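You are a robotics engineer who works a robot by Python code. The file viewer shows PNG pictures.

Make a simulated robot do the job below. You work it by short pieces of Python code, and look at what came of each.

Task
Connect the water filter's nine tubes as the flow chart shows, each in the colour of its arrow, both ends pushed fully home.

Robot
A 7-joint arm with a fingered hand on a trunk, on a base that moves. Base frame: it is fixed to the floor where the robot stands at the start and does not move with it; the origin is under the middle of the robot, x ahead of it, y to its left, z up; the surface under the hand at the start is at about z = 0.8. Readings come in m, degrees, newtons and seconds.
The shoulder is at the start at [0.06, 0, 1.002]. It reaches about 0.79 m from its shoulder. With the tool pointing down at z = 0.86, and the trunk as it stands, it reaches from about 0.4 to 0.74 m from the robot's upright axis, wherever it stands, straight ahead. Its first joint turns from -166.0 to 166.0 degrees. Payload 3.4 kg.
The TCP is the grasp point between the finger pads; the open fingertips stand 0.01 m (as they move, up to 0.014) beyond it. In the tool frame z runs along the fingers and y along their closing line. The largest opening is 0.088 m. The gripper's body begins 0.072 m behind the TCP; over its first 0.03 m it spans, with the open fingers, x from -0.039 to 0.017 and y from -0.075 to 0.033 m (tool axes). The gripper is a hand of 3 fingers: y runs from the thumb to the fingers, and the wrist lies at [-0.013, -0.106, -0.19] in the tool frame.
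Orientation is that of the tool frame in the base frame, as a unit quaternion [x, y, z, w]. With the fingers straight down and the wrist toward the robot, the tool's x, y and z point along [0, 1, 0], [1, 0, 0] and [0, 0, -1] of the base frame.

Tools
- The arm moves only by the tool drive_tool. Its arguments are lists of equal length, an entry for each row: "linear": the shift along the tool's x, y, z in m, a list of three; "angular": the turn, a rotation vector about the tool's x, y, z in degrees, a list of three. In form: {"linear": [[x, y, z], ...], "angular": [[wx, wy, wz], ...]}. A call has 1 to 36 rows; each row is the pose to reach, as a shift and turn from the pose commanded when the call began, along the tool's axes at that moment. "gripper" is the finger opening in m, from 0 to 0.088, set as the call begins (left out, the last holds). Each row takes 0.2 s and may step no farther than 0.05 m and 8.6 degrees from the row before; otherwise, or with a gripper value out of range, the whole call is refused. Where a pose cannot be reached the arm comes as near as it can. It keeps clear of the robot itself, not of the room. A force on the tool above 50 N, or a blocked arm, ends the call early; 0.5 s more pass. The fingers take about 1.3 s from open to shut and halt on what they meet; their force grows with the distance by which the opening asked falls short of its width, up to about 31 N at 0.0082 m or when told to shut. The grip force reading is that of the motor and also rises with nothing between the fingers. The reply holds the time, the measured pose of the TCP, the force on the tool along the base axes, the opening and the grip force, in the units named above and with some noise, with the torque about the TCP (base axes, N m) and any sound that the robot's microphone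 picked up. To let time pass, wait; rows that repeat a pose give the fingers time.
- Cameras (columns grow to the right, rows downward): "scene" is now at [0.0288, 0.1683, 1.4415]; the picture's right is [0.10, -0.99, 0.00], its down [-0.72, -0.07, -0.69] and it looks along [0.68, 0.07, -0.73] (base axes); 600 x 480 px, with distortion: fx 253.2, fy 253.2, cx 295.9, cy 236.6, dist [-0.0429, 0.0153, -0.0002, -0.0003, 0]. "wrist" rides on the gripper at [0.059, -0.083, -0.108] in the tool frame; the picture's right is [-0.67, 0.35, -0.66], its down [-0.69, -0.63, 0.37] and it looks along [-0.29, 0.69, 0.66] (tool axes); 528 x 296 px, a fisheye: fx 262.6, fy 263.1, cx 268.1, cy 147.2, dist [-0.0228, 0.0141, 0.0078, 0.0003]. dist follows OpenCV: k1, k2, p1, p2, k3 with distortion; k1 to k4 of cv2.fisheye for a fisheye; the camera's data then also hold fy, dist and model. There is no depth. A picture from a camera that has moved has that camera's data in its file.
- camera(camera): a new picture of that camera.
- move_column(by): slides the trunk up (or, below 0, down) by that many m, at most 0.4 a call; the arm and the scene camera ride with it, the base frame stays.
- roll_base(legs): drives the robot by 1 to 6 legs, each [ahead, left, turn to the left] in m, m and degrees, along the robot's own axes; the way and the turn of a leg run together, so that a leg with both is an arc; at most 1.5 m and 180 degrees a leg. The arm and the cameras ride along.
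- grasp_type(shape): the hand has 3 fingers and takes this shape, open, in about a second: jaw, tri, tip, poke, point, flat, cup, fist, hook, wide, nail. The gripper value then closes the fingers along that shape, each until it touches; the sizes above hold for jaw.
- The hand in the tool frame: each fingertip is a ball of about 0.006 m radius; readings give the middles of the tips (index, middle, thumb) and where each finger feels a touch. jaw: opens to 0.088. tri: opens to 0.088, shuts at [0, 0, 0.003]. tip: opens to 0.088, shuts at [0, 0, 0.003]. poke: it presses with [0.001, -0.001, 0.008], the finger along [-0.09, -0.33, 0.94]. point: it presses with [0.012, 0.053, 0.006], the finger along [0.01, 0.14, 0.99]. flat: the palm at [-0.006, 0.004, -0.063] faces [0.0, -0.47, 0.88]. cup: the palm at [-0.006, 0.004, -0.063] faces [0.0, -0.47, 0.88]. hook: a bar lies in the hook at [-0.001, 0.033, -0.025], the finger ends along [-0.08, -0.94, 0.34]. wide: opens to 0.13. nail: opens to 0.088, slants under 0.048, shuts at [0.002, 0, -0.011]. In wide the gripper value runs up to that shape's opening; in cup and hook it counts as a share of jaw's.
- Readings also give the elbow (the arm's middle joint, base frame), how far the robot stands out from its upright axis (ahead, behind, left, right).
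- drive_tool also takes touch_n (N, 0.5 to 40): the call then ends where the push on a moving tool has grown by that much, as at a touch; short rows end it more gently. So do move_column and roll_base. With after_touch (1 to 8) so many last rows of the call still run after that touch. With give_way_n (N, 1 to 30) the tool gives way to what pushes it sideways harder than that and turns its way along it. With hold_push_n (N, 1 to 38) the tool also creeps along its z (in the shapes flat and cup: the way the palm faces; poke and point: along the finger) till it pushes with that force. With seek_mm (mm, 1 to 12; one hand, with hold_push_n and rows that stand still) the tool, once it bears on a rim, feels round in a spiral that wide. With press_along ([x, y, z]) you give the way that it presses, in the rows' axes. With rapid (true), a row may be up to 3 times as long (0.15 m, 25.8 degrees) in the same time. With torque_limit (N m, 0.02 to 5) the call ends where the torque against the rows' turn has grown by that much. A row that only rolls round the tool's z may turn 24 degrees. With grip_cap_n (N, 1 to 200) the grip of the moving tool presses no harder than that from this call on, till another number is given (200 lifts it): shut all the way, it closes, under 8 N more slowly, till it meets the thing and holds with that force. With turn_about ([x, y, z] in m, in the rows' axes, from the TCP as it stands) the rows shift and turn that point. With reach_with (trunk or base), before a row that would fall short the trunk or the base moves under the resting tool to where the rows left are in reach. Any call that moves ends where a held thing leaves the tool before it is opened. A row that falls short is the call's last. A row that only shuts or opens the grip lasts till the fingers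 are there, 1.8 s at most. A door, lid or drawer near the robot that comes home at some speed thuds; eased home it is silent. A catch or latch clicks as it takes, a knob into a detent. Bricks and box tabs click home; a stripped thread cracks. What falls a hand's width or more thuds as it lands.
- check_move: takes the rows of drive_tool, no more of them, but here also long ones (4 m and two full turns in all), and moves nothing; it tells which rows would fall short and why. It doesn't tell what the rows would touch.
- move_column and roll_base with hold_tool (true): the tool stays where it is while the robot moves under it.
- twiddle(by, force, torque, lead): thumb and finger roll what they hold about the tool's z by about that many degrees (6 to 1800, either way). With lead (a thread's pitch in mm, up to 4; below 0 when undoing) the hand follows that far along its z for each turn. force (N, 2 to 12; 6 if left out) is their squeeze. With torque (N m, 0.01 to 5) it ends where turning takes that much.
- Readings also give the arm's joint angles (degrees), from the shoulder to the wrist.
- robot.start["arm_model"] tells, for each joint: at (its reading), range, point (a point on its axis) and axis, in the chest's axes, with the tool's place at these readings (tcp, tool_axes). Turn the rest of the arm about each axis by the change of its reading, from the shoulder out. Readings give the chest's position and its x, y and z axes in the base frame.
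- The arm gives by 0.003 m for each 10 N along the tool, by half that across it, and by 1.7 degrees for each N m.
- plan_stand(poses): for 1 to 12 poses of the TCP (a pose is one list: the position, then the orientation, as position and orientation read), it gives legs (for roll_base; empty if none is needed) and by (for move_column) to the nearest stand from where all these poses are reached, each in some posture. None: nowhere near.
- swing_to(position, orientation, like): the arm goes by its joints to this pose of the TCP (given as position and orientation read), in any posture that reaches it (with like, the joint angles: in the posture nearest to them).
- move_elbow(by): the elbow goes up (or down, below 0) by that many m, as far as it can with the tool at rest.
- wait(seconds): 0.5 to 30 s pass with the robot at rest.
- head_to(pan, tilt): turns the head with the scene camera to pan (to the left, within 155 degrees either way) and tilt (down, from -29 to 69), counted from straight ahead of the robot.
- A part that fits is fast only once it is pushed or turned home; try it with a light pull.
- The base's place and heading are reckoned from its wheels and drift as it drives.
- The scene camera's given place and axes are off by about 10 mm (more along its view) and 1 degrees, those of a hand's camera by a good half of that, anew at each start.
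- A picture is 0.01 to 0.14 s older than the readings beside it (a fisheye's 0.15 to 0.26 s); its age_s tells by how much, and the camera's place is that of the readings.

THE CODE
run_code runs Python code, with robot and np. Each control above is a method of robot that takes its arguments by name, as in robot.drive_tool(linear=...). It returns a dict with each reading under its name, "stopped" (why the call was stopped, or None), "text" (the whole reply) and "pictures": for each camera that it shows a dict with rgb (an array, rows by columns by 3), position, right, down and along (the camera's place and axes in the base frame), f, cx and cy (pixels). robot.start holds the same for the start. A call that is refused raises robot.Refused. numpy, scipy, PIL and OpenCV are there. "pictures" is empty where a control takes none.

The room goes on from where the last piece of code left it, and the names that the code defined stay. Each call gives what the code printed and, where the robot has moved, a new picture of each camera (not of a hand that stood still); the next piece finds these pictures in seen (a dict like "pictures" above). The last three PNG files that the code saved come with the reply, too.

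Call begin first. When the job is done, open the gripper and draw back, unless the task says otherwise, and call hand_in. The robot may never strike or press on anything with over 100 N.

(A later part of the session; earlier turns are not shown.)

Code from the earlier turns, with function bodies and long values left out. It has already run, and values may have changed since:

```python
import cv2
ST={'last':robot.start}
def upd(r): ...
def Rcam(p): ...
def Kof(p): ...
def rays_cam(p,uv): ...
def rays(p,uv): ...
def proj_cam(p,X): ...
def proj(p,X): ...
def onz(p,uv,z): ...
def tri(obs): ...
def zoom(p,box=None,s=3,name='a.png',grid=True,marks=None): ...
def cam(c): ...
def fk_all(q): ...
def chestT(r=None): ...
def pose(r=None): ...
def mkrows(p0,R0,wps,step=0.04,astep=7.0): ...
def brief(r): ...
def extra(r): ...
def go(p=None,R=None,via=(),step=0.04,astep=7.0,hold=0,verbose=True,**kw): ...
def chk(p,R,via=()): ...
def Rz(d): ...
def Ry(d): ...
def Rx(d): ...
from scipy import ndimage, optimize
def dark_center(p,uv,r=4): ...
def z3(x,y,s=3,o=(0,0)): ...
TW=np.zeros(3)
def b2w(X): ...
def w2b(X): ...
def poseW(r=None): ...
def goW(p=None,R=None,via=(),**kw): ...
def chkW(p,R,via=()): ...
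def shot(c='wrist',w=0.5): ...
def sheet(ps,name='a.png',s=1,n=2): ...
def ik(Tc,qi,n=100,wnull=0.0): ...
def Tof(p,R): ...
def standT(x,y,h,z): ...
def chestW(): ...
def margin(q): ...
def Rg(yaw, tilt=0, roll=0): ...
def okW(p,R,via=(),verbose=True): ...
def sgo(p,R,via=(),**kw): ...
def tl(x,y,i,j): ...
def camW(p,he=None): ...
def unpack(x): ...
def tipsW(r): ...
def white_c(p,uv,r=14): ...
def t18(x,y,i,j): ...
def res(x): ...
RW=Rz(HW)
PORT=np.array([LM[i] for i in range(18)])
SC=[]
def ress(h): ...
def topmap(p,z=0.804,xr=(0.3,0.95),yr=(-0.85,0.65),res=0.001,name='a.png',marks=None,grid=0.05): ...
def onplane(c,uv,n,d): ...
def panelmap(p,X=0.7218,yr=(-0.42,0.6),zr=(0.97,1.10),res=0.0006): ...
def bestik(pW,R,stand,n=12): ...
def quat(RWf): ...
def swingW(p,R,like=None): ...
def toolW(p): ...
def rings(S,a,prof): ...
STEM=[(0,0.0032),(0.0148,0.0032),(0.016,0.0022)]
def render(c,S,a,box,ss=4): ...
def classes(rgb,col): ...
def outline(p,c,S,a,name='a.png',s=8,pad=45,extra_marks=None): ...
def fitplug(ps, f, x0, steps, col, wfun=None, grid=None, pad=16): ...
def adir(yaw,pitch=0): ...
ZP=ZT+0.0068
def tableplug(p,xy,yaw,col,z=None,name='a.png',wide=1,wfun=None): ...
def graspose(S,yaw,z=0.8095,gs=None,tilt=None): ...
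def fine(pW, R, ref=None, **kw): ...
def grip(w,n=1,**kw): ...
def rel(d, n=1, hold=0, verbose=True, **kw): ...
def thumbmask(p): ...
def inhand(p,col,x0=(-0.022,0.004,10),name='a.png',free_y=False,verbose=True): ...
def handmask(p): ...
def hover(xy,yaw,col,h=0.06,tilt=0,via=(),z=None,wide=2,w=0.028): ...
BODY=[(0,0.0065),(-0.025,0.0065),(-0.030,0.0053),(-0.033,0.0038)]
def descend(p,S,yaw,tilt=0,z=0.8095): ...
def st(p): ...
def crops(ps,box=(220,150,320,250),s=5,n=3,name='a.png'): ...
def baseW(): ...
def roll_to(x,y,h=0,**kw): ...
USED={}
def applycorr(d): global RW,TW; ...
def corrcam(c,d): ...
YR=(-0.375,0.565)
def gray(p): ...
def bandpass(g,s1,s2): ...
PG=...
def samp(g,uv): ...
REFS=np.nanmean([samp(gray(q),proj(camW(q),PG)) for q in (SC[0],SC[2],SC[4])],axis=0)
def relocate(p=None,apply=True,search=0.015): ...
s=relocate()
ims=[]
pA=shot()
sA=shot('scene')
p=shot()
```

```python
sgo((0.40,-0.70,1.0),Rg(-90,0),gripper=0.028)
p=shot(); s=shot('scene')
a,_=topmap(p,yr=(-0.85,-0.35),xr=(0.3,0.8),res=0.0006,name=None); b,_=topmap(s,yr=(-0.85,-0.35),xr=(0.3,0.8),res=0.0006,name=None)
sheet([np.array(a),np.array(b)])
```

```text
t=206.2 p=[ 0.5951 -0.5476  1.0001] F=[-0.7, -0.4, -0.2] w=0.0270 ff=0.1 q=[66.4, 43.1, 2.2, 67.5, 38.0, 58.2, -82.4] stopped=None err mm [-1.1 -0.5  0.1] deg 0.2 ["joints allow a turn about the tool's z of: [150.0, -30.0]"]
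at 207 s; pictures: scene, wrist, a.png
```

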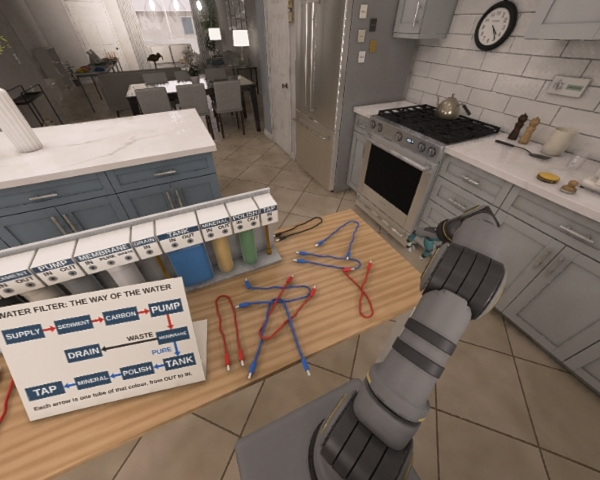

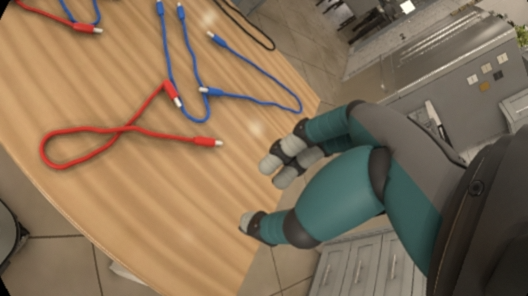

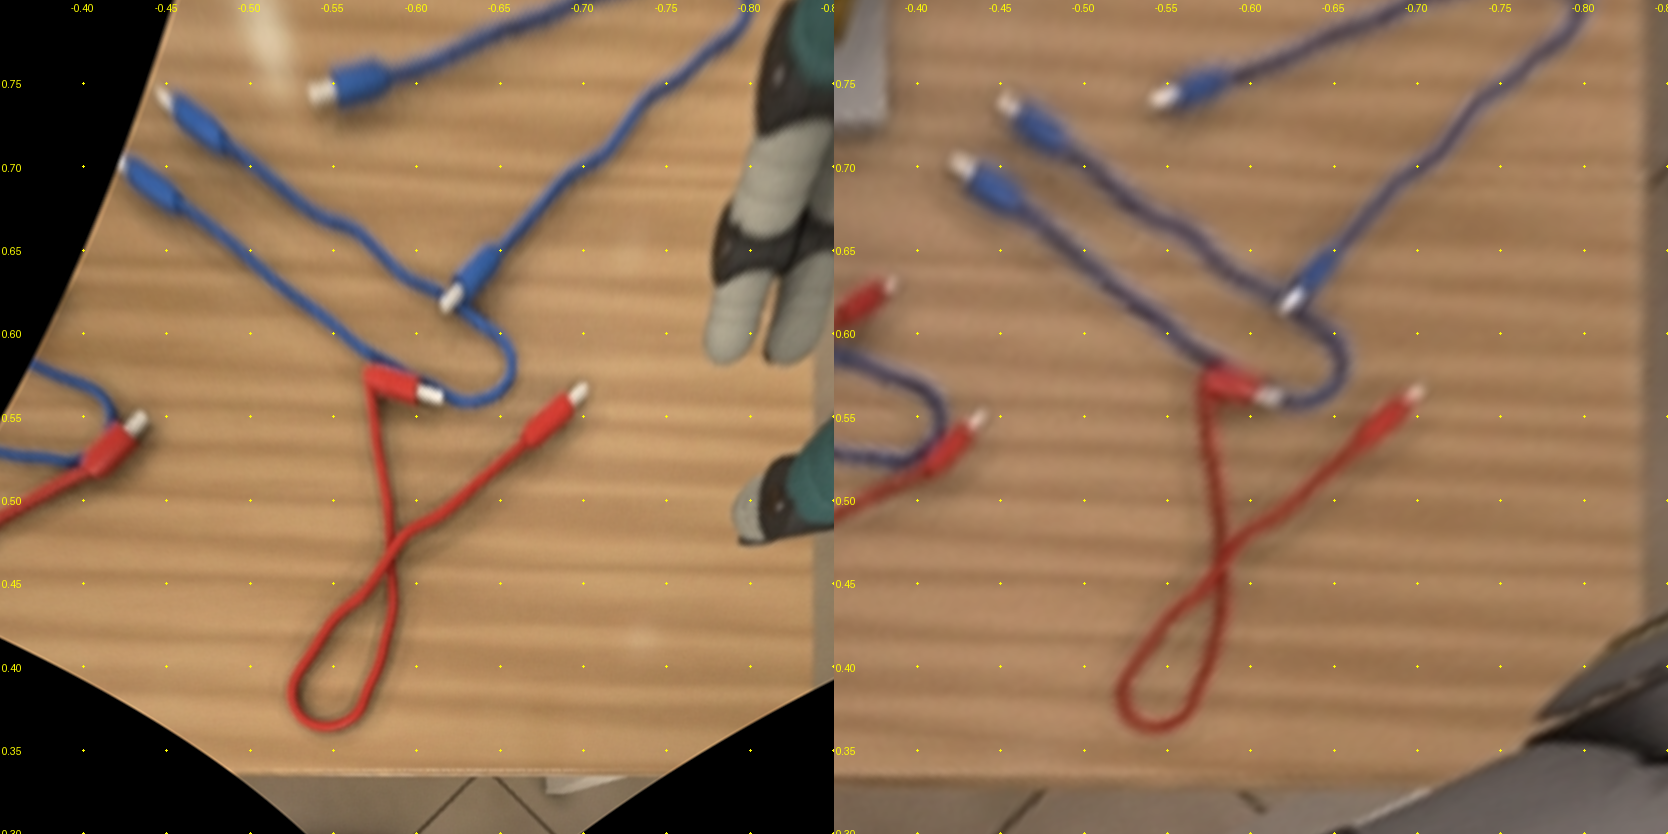

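```python
sgo((0.40,-0.45,1.05),Rg(-70,0),verbose=False)
roll_to(0.07,-0.50,0)
upd(robot.head_to(pan=25,tilt=45)); s=relocate()
p,S,yaw=hover((0.555,-0.688),-49,'r',h=0.065)
```

```text
base [ 0.0724 -0.497   0.6899] stopped None [] w 0.027
relocate [ 0.0009  0.0024 -0.1681] scores [0.96 0.96 0.96 0.97 0.98 0.94 0.92 0.93 0.94 0.93 0.93 0.95]
base [ 0.0718 -0.4951  0.5163]
t=214.9 p=[ 0.7226 -0.4823  0.8692] F=[1.1, -0.2, -0.4] w=0.0270 ff=0.1 q=[51.1, 42.5, 15.9, 98.3, 41.0, 41.3, -112.0] stopped=None err mm [-3.5 -2.8 -5.3] deg 0.1 ["joints allow a turn about the tool's z of: [360.0, -120.0]"]
plug [ 0.5556 -0.6863  0.8063] yaw -40.0 loss 298.7
at 215 s; pictures: scene, wrist, a.png
```

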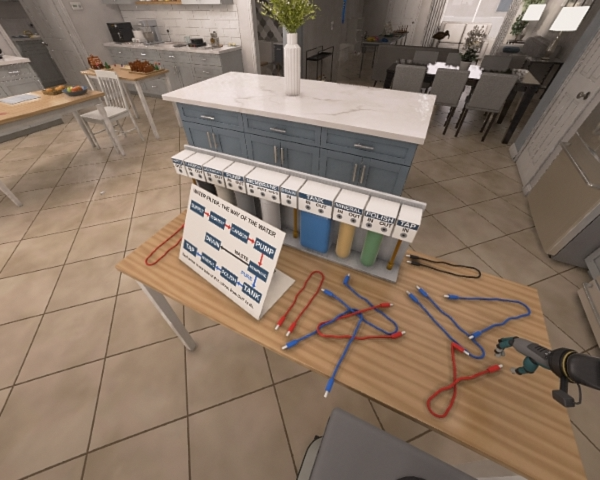

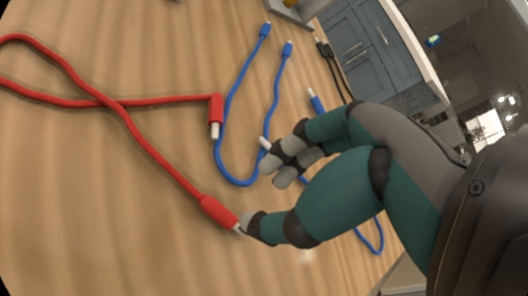

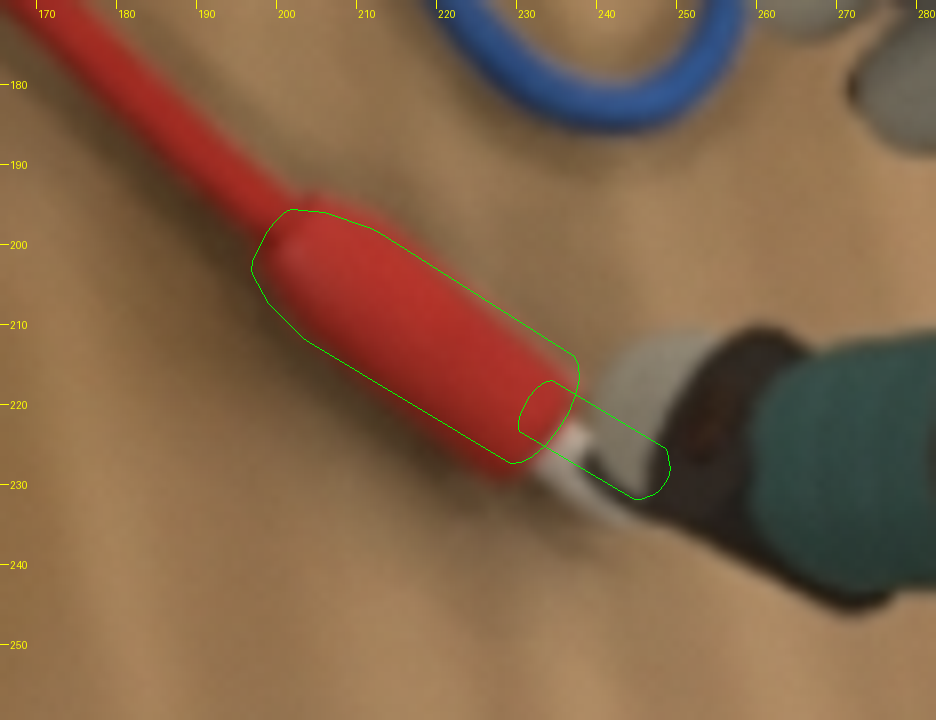

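```python
def classes(rgb,col):
    a=rgb.astype(np.float32); r,g,b=a[...,0],a[...,1],a[...,2]; s=a.sum(2)+10
    if col=='b': pc=np.clip(((b-r)/s+0.10)/0.33,0,1)*np.clip(((b-g)/s+0.01)/0.07,0,1)
    elif col=='r': pc=np.clip(((r-g)/s-0.15)/0.22,0,1)
    else: pc=np.clip((100-a.max(2))/40,0,1)
    mn=a.min(2); sat=(a.max(2)-mn)/(a.max(2)+1)
    pw=np.clip((mn-70)/50,0,1)*np.clip((0.40-sat)/0.18,0,1)*np.clip((r-b+12)/12,0,1)
    return pw,pc
def hover(xy,yaw,col,h=0.06,tilt=0,via=(),z=None,wide=2,w=0.028,fw=0.022):
    gp,gR=graspose([xy[0],xy[1],ZP],yaw,tilt=tilt)
    sgo(gp+[0,0,h]+adir(yaw)*fw,gR,via=via,gripper=w,hold=1)
    p=shot(); S,y=tableplug(p,xy,yaw,col,z=z,wide=wide,wfun=handmask)
    return p,S,y
p,S,yaw=hover((0.555,-0.687),-49,'r',h=0.055)
pw,pc=classes(p['rgb'],'r'); zoom((np.dstack([pc,pw,handmask(p)*0.3])*255).astype(np.uint8),(120,120,320,280),s=4,name='b.png');
```

```text
t=216.1 p=[ 0.7451 -0.489   0.8646] F=[0.3, 0.5, -0.7] w=0.0270 ff=0.0 q=[49.2, 47.0, 14.4, 90.8, 39.2, 43.6, -109.2] stopped=None err mm [0.5 0.9 0.1] deg 0.3 ["joints allow a turn about the tool's z of: [230.0, -90.0]"]
plug [ 0.5548 -0.6881  0.8063] yaw -47.2 loss 314.0
at 217 s; pictures: scene, wrist, a.png, b.png
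```

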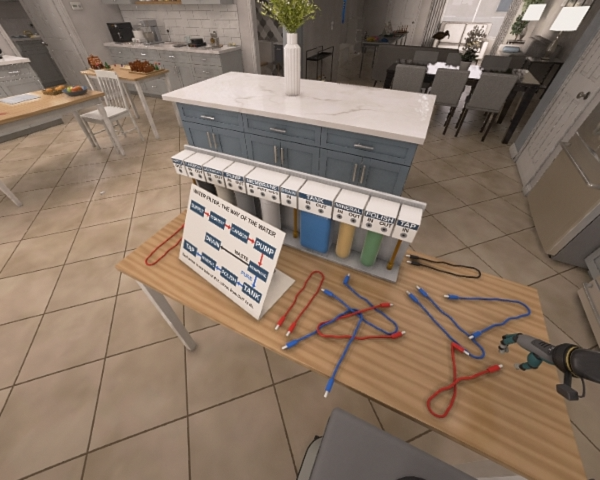

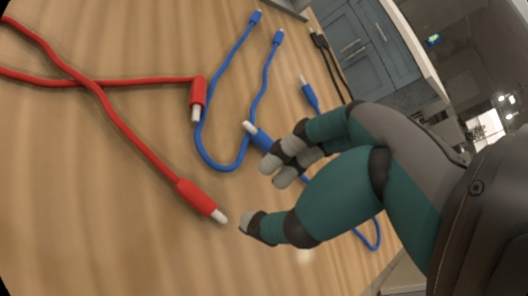

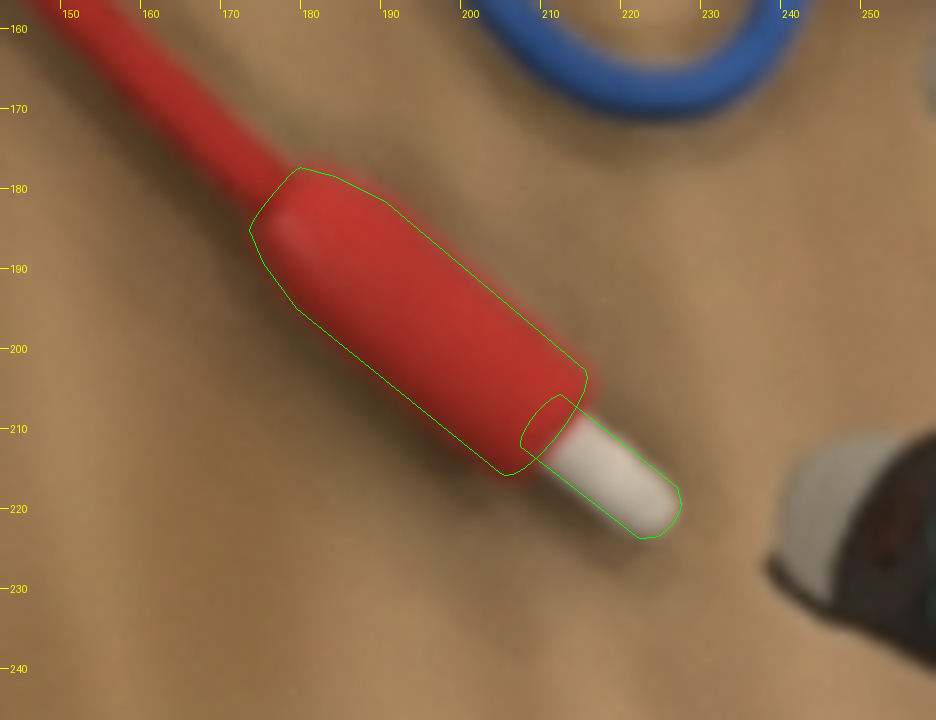

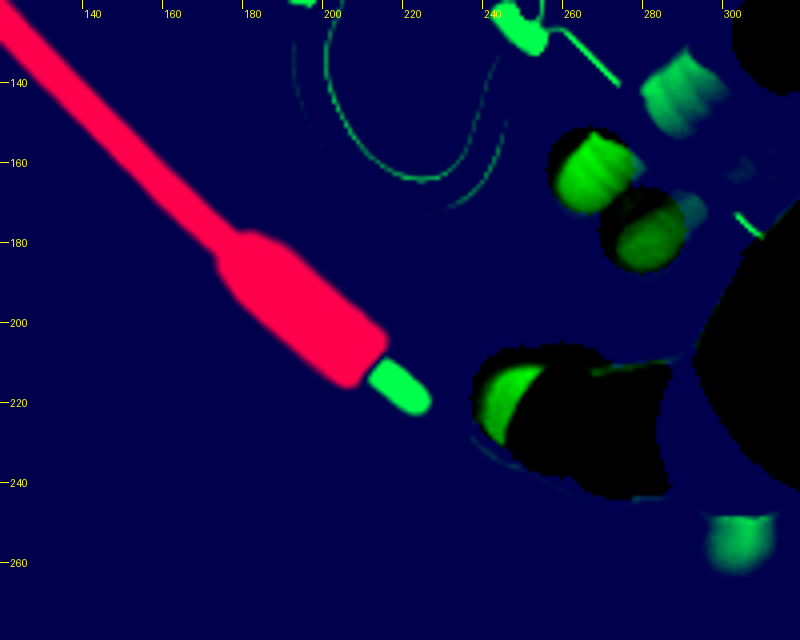

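```python
THUMB=np.array([z3(*a,5,(220,150)) for a in [(115,340),(122,290),(145,255),(200,245),(235,238),(270,250),(370,248),(390,215),(430,155),(500,85),(700,0),(800,0),(800,400),(500,425),(430,455),(370,445),(340,415),(280,420),(180,380)]])
def thumbmask(p):
    m=np.ones(p['rgb'].shape[:2],np.float32); cv2.fillPoly(m,[np.round(THUMB).astype(np.int32)],0)
    m[:,:234]=0; m[:172,:]=0
    return m
def inhand(p,col,x0=(-0.018,0.003,0),name=None,ym=-0.0015,verbose=True):
    pt,Rt=toolW(p)
    def ftool(x):
        a=np.array([-np.cos(np.radians(x[2])),0,np.sin(np.radians(x[2]))])
        return np.array([0,ym,x[1]])-a*x[0],a
    def f(x):
        S,a=ftool(x); return pt+Rt@S,Rt@a
    x,l=fitplug([p],f,x0,[0.002,0.0015,6],col,wfun=thumbmask,grid=[(0,),(-1,0,1),(-3,-2,-1,0,1,2)])
    S,a=f(x); im=outline(p,camW(p),S,a,name=name,s=5,pad=40); St,at=ftool(x)
    if verbose: print('  in hand: shoulder %.1f z %.1f pitch(tip down +) %.1f'%(x[0]*1000,x[1]*1000,x[2]),'tip',np.round((St+at*0.016)*1000,1),'loss %.0f'%l,st(p)[:28])
    return dict(S=St,a=at,x=x,im=np.array(im))
descend(p,S,yaw)
r=grip(0.0,3,grip_cap_n=24,hold_push_n=3)
H=[]
p=shot(); H.append(inhand(p,'r'))
for i in range(5):
    r=rel([-0.006,0.006,0.045],4,verbose=False); p=shot(); H.append(inhand(p,'r',H[-1]['x'])); print(poseW()[0],p['r']['ft_torque'],extra(p['r']))
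    if abs(H[-1]['x'][2]-H[0]['x'][2])>12 or r['stopped']: break
sheet([h['im'] for h in H],n=3)
```

```text
lateral err [-0.8226  0.1442] h 0.01285507713998757
t=220.2 W=[ 0.5439 -0.6738  0.8105] F=[ 0.2 -0.5  0.8] w=0.0279 ff=0.0 ['touch: [[0.0109, 0.0213, 0.01], -, [0.0031, -0.0226, 0.0101]]', "stopped in row 6: the force on the tool changed by as much as was asked; the commanded pose now lies on the row's line, as far along as the tool got"]
t=221.9 p=[ 0.7272 -0.4791  0.8097] F=[0.2, -0.9, 1.9] w=0.0065 ff=24.3 q=[51.4, 53.4, 16.9, 93.4, 40.4, 37.4, -117.3] stopped=None [[0.0086, 0.0077, 0.0031], [-0.0088, 0.0093, 0.0027], [0.0, -0.0123, 0.002]] ['mean force: [0.48, 0.61, 3.11]', 'touch: [[0.0086, 0.0054, 0.0037], [-0.0095, 0.0059, 0.0018], [0.0002, -0.0081, 0.0029]]', "joints allow a turn about the tool's z of: [360.0, -110.0]"]
  in hand: shoulder -13.5 z 4.6 pitch(tip down +) -5.7 tip [-29.4  -1.5   1.7] loss 124 t=222.5 w=0.0061 ff=23.8 tip
  in hand: shoulder -15.9 z 4.4 pitch(tip down +) -1.1 tip [-31.8  -1.5   3.8] loss 115 t=224.3 w=0.0064 ff=23.8 tip
[ 0.5371 -0.6685  0.8542] [0.01, -0.02, 0.0] ['mean force: [0.02, 0.35, -0.08]', 'touch: [[0.0074, 0.0059, 0.0027], [-0.0078, 0.0051, 0.0023], [0.001, -0.0074, 0.0037]]']
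  in hand: shoulder -12.9 z 4.4 pitch(tip down +) 3.9 tip [-28.9  -1.5   6.3] loss 194 t=226.0 w=0.0053 ff=23.7 tip
[ 0.5314 -0.6632  0.8998] [-0.02, -0.02, 0.02] ['mean force: [-0.13, 0.25, -0.49]', 'touch: [[0.0079, 0.0059, 0.0023], [-0.0042, 0.0048, 0.0018], [0.0026, -0.0092, 0.0026]]']
  in hand: shoulder -14.7 z 2.4 pitch(tip down +) 6.9 tip [-30.5  -1.5   6.1] loss 216 t=228.3 w=0.0054 ff=23.9 tip
[ 0.5237 -0.6562  0.9434] [0.05, -0.02, -0.05] ['mean force: [0.06, 0.06, -0.04]', 'touch: [[0.007, 0.0074, 0.0035], [-0.0081, 0.007, 0.0032], [-0.0017, -0.0065, 0.0017]]']
at 229 s; pictures: scene, wrist, a.png
```

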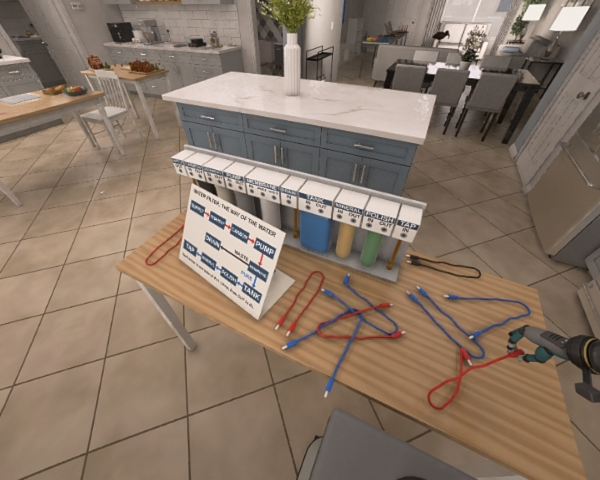

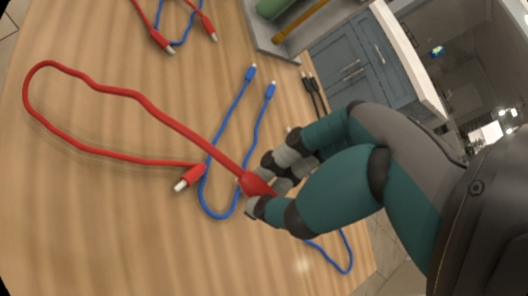

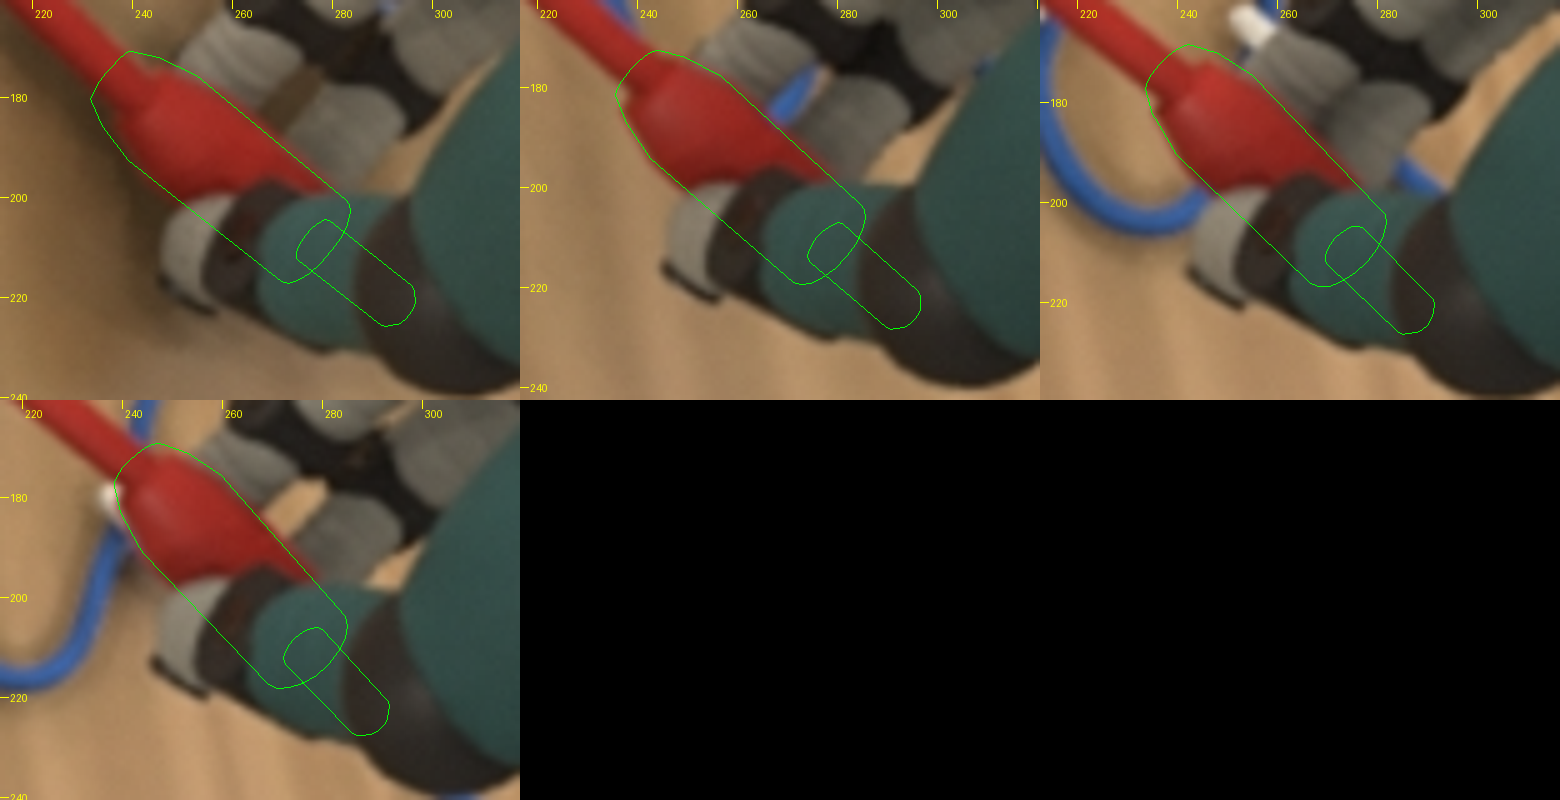

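```python
def thumbmask(p):
    m=np.ones(p['rgb'].shape[:2],np.float32); cv2.fillPoly(m,[np.round(THUMB+[0,-1.5]).astype(np.int32)],0)
    return m
def hullmask(c,pts,box,im,val,ss=4):
    uv=(proj(c,pts)-box[:2]+0.5)*ss-0.5
    cv2.fillConvexPoly(im,cv2.convexHull(np.round(uv*16).astype(np.int32)),val,8,4)
def inhand(p,col,x0=None,name=None,ym=-0.0012,verbose=True,prior=None):
    pt,Rt=toolW(p); c=camW(p); box=np.array([226,164,312,250]); W,Hh=box[2]-box[0],box[3]-box[1]
    pw,pc=classes(p['rgb'][box[1]:box[3],box[0]:box[2]],col); w=thumbmask(p)[box[1]:box[3],box[0]:box[2]]
    ww=w.copy(); ww[:222-box[1]]=0; ww[:,:262-box[0]]=0
    def ftool(x):
        a=np.array([-np.cos(np.radians(x[2])),0,np.sin(np.radians(x[2]))])
        b=np.array([-np.cos(np.radians(x[2]+x[3])),0,np.sin(np.radians(x[2]+x[3]))])
        return np.array([0,ym,x[1]])-a*x[0],a,b
    def loss(x):
        S,a,b=ftool(x); S,a,b=pt+Rt@S,Rt@a,Rt@b
        im=np.zeros((Hh*4,W*4),np.uint8)
        hullmask(c,rings(S,a,STEM),box,im,1); hullmask(c,rings(S,a,BODY),box,im,2); hullmask(c,rings(S-0.033*a,b,[(0,0.0026),(-0.03,0.0026)]),box,im,2)
        f=lambda m: cv2.GaussianBlur(cv2.resize(m.astype(np.float32),(W,Hh),interpolation=cv2.INTER_AREA),(0,0),0.7)
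        return (w*(f(im==2)-pc)**2).sum()+(0 if prior=='nowhite' else 0.5*(ww*(f(im==1)-pw)**2).sum())
    best=None
    for pit in (0,-15):
        x=np.array([-0.018,0.003,pit,-10.]) if x0 is None else np.array(x0)+[0,0,pit/2,0]
        for sc in (1,0.4):
            o=optimize.minimize(loss,x,method='Nelder-Mead',options=dict(initial_simplex=np.vstack([x,x+np.diag([0.002,0.0015,5,10])*sc]),xatol=1e-4,fatol=1e-2,maxfev=200)); x=o.x
        if best is None or o.fun<best.fun: best=o
    x=best.x; St,at,_=ftool(x)
    im=outline(p,c,pt+Rt@St,Rt@at,name=name,s=5,pad=40)
    if verbose: print('  in hand: shoulder %.1f z %.1f pitch(tip down +) %.1f kink %.0f'%(x[0]*1000,x[1]*1000,x[2],x[3]),'tip',np.round((St+at*0.016)*1000,1),'loss %.0f'%best.fun,st(p)[:28])
    return dict(S=St,a=at,x=x,im=np.array(im),p=p)
H=[inhand(p,'r')]
for i in range(2):
    r=rel([-0.006,0.006,0.04],4,verbose=False); p=shot(); H.append(inhand(p,'r')); print(poseW()[0],p['r']['ft_torque'],extra(p['r']))
    if abs(H[-1]['x'][2]-H[0]['x'][2])>12 or r['stopped']: break
else:
    for i in range(3):
        p=shot(w=2); H.append(inhand(p,'r')); print(p['r']['fingertips'])
        if abs(H[-1]['x'][2]-H[0]['x'][2])>12: break
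sheet([h['im'] for h in H],n=3)
```

```text
in hand: shoulder -16.7 z 2.7 pitch(tip down +) 4.6 kink -13 tip [-32.6  -1.2   5.4] loss 35 t=228.3 w=0.0054 ff=23.9 tip
  in hand: shoulder -15.6 z 3.0 pitch(tip down +) 1.9 kink -8 tip [-31.5  -1.2   4. ] loss 43 t=232.3 w=0.0051 ff=24.4 tip
[ 0.5188 -0.6509  0.9846] [-0.01, -0.01, -0.01] ['mean force: [-0.11, -0.3, -0.31]', 'touch: [[0.0089, 0.0066, 0.0035], [-0.007, 0.0064, 0.0032], [0.0011, -0.0068, 0.0014]]']
  in hand: shoulder -16.0 z 3.4 pitch(tip down +) 1.3 kink -13 tip [-32.   -1.2   4.1] loss 33 t=236.7 w=0.0052 ff=23.7 tip
[ 0.512  -0.6453  1.0242] [0.01, -0.03, 0.01] ['mean force: [-0.05, 0.18, -0.06]', 'touch: [[0.0084, 0.007, 0.0032], [-0.0068, 0.0065, 0.0034], [0.0004, -0.007, 0.0015]]']
  in hand: shoulder -16.1 z 3.4 pitch(tip down +) 1.9 kink -15 tip [-32.   -1.2   4.5] loss 32 t=239.5 w=0.0052 ff=24.7 tip
[[0.0074, 0.0071, 0.0023], [-0.0071, 0.0084, 0.0033], [0.0014, -0.0116, 0.0022]]
  in hand: shoulder -16.4 z 3.3 pitch(tip down +) 0.5 kink -14 tip [-32.4  -1.2   3.6] loss 24 t=241.5 w=0.0053 ff=24.1 tip
[[0.0074, 0.0071, 0.0023], [-0.0071, 0.0084, 0.0033], [0.0014, -0.0116, 0.0022]]
  in hand: shoulder -16.5 z 3.3 pitch(tip down +) 0.2 kink -14 tip [-32.5  -1.2   3.4] loss 21 t=244.4 w=0.0053 ff=23.7 tip
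[[0.0074, 0.0071, 0.0023], [-0.0071, 0.0084, 0.0033], [0.0014, -0.0116, 0.0022]]
at 244 s; pictures: scene, wrist, a.png
```

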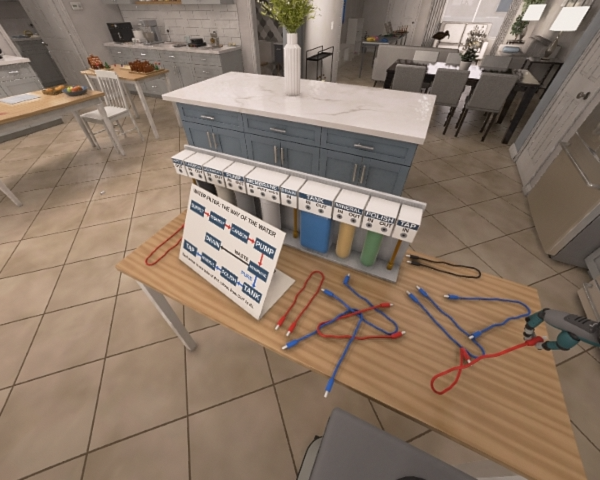

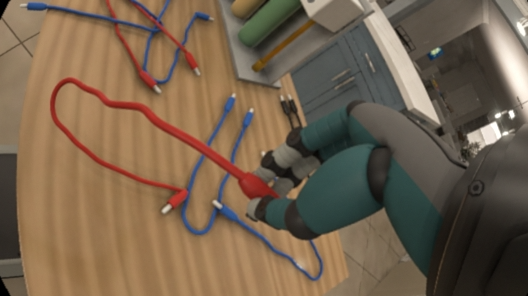

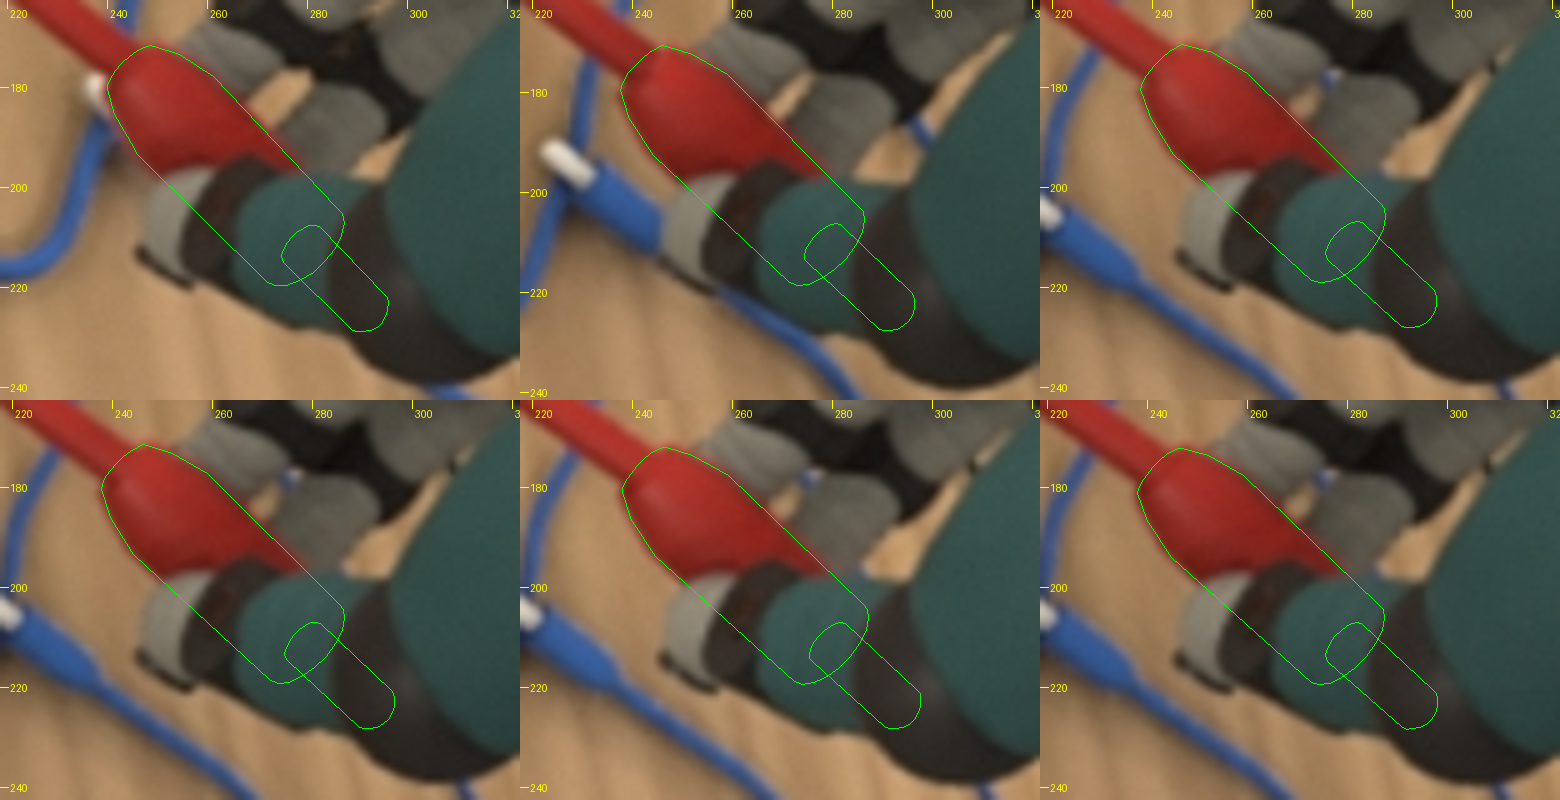

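```python
upd(robot.head_to(pan=-30,tilt=40))
ims=[]
for pp,yy,tt in [((0.49,-0.62,1.14),-45,40),((0.50,-0.60,1.25),-40,60),((0.50,-0.60,1.36),-40,65)]:
    r=sgo(pp,Rg(yy,tt),step=0.03,verbose=False)
    s=shot('scene'); p=cam('wrist'); p['r']=s['r']; p['RW']=RW.copy(); p['TW']=TW.copy(); print(st(p)); ims+=[s['rgb'][60:420,150:450]]; H.append(p)
    if r['stopped']: break
sheet(ims,n=3,s=2,name='a.png'); crops(H[-3:],name='b.png')
```

```text
t=248.5 w=0.0053 ff=23.9 tips=[[0.0074, 0.0071, 0.0023], [-0.0071, 0.0084, 0.0033], [0.0004, -0.0109, 0.0014]] ['mean force: [-0.11, 0.14, -0.55]', 'touch: [[0.008, 0.0075, 0.003], [-0.0069, 0.0059, 0.0031], [0.0001, -0.0074, 0.0021]]']
t=252.1 w=0.0057 ff=23.3 tips=[[0.0074, 0.0071, 0.0023], [-0.0082, 0.0073, 0.0021], [0.0012, -0.0111, 0.0022]] ['mean force: [-0.02, 0.01, -0.4]', 'touch: [[0.0079, 0.0066, 0.0034], [-0.0072, 0.0056, 0.0023], [0.0007, -0.0084, 0.0018]]']
t=255.0 w=0.0057 ff=24.2 tips=[[0.0074, 0.0071, 0.0023], [-0.0082, 0.0073, 0.0021], [0.0012, -0.0111, 0.0022]] ['mean force: [-0.16, -0.4, -0.38]', 'touch: [[0.008, 0.0073, 0.0027], [-0.0062, 0.0045, 0.0019], [0.0009, -0.0079, 0.0024]]']
at 255 s; pictures: scene, wrist, a.png, b.png
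```

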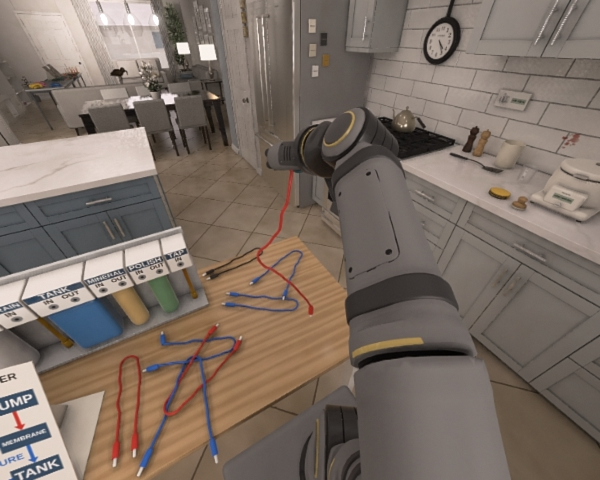

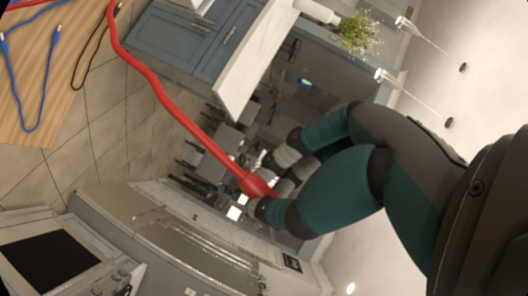

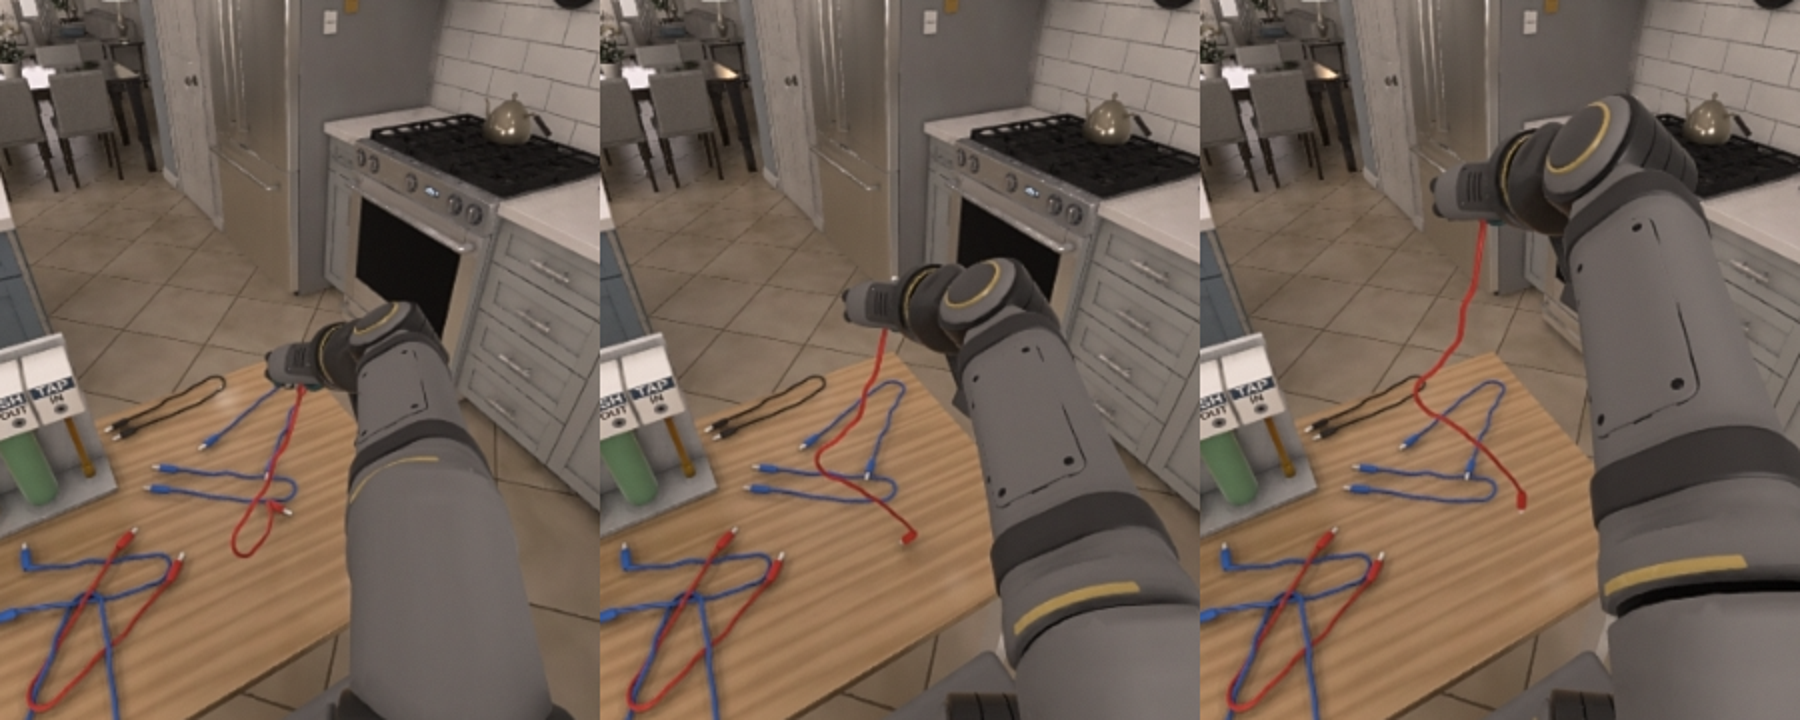

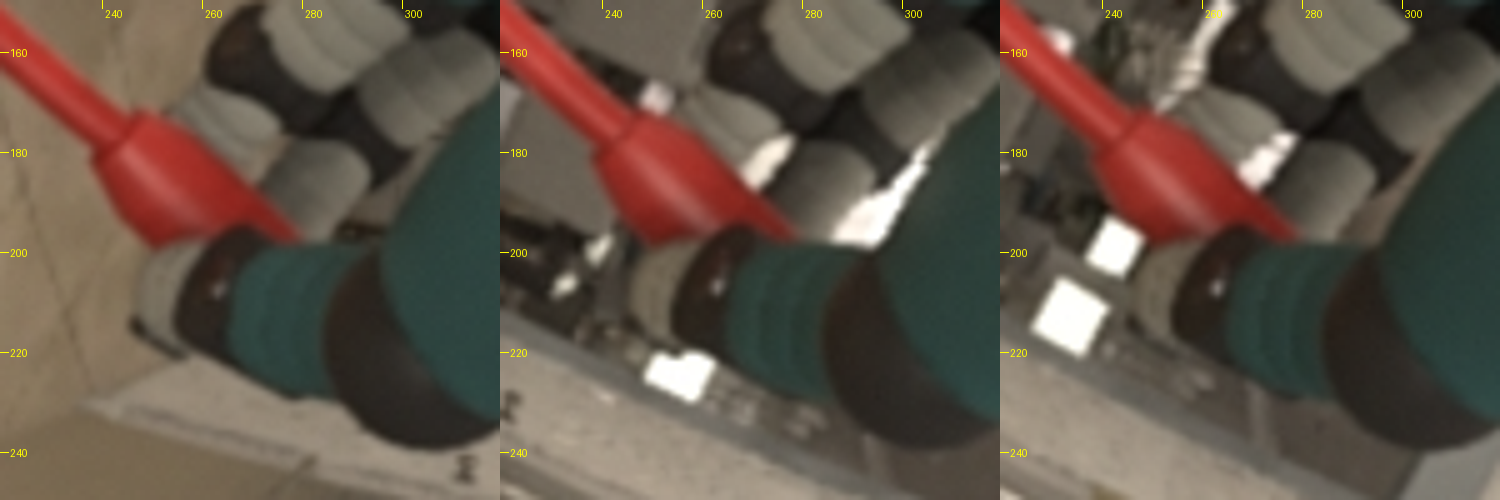

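```python
c=camW(SC[2]); zoom(SC[2],(150,250,500,480),s=4,name='a.png')
topmap(SC[3],z=0.0,xr=(0.0,0.7),yr=(-0.95,0.8),res=0.001,name='b.png')
for z in (0.80,0.83,0.86): print(z,onz(camW(SC[3]),[(300,250)],z))
zoom(SC[3],s=2,name='c.png');
print(ST['last']['stands out'],ST['last']['trunk travel left (down, up)'])
```

```text
0.8 [[0.2965 0.0532 0.8   ]]
0.83 [[0.2844 0.0569 0.83  ]]
0.86 [[0.2722 0.0605 0.86  ]]
[0.45, 0.277, 0.28, 0.272] [-0.575, 0.015]
at 255 s; pictures: a.png, b.png, c.png
```

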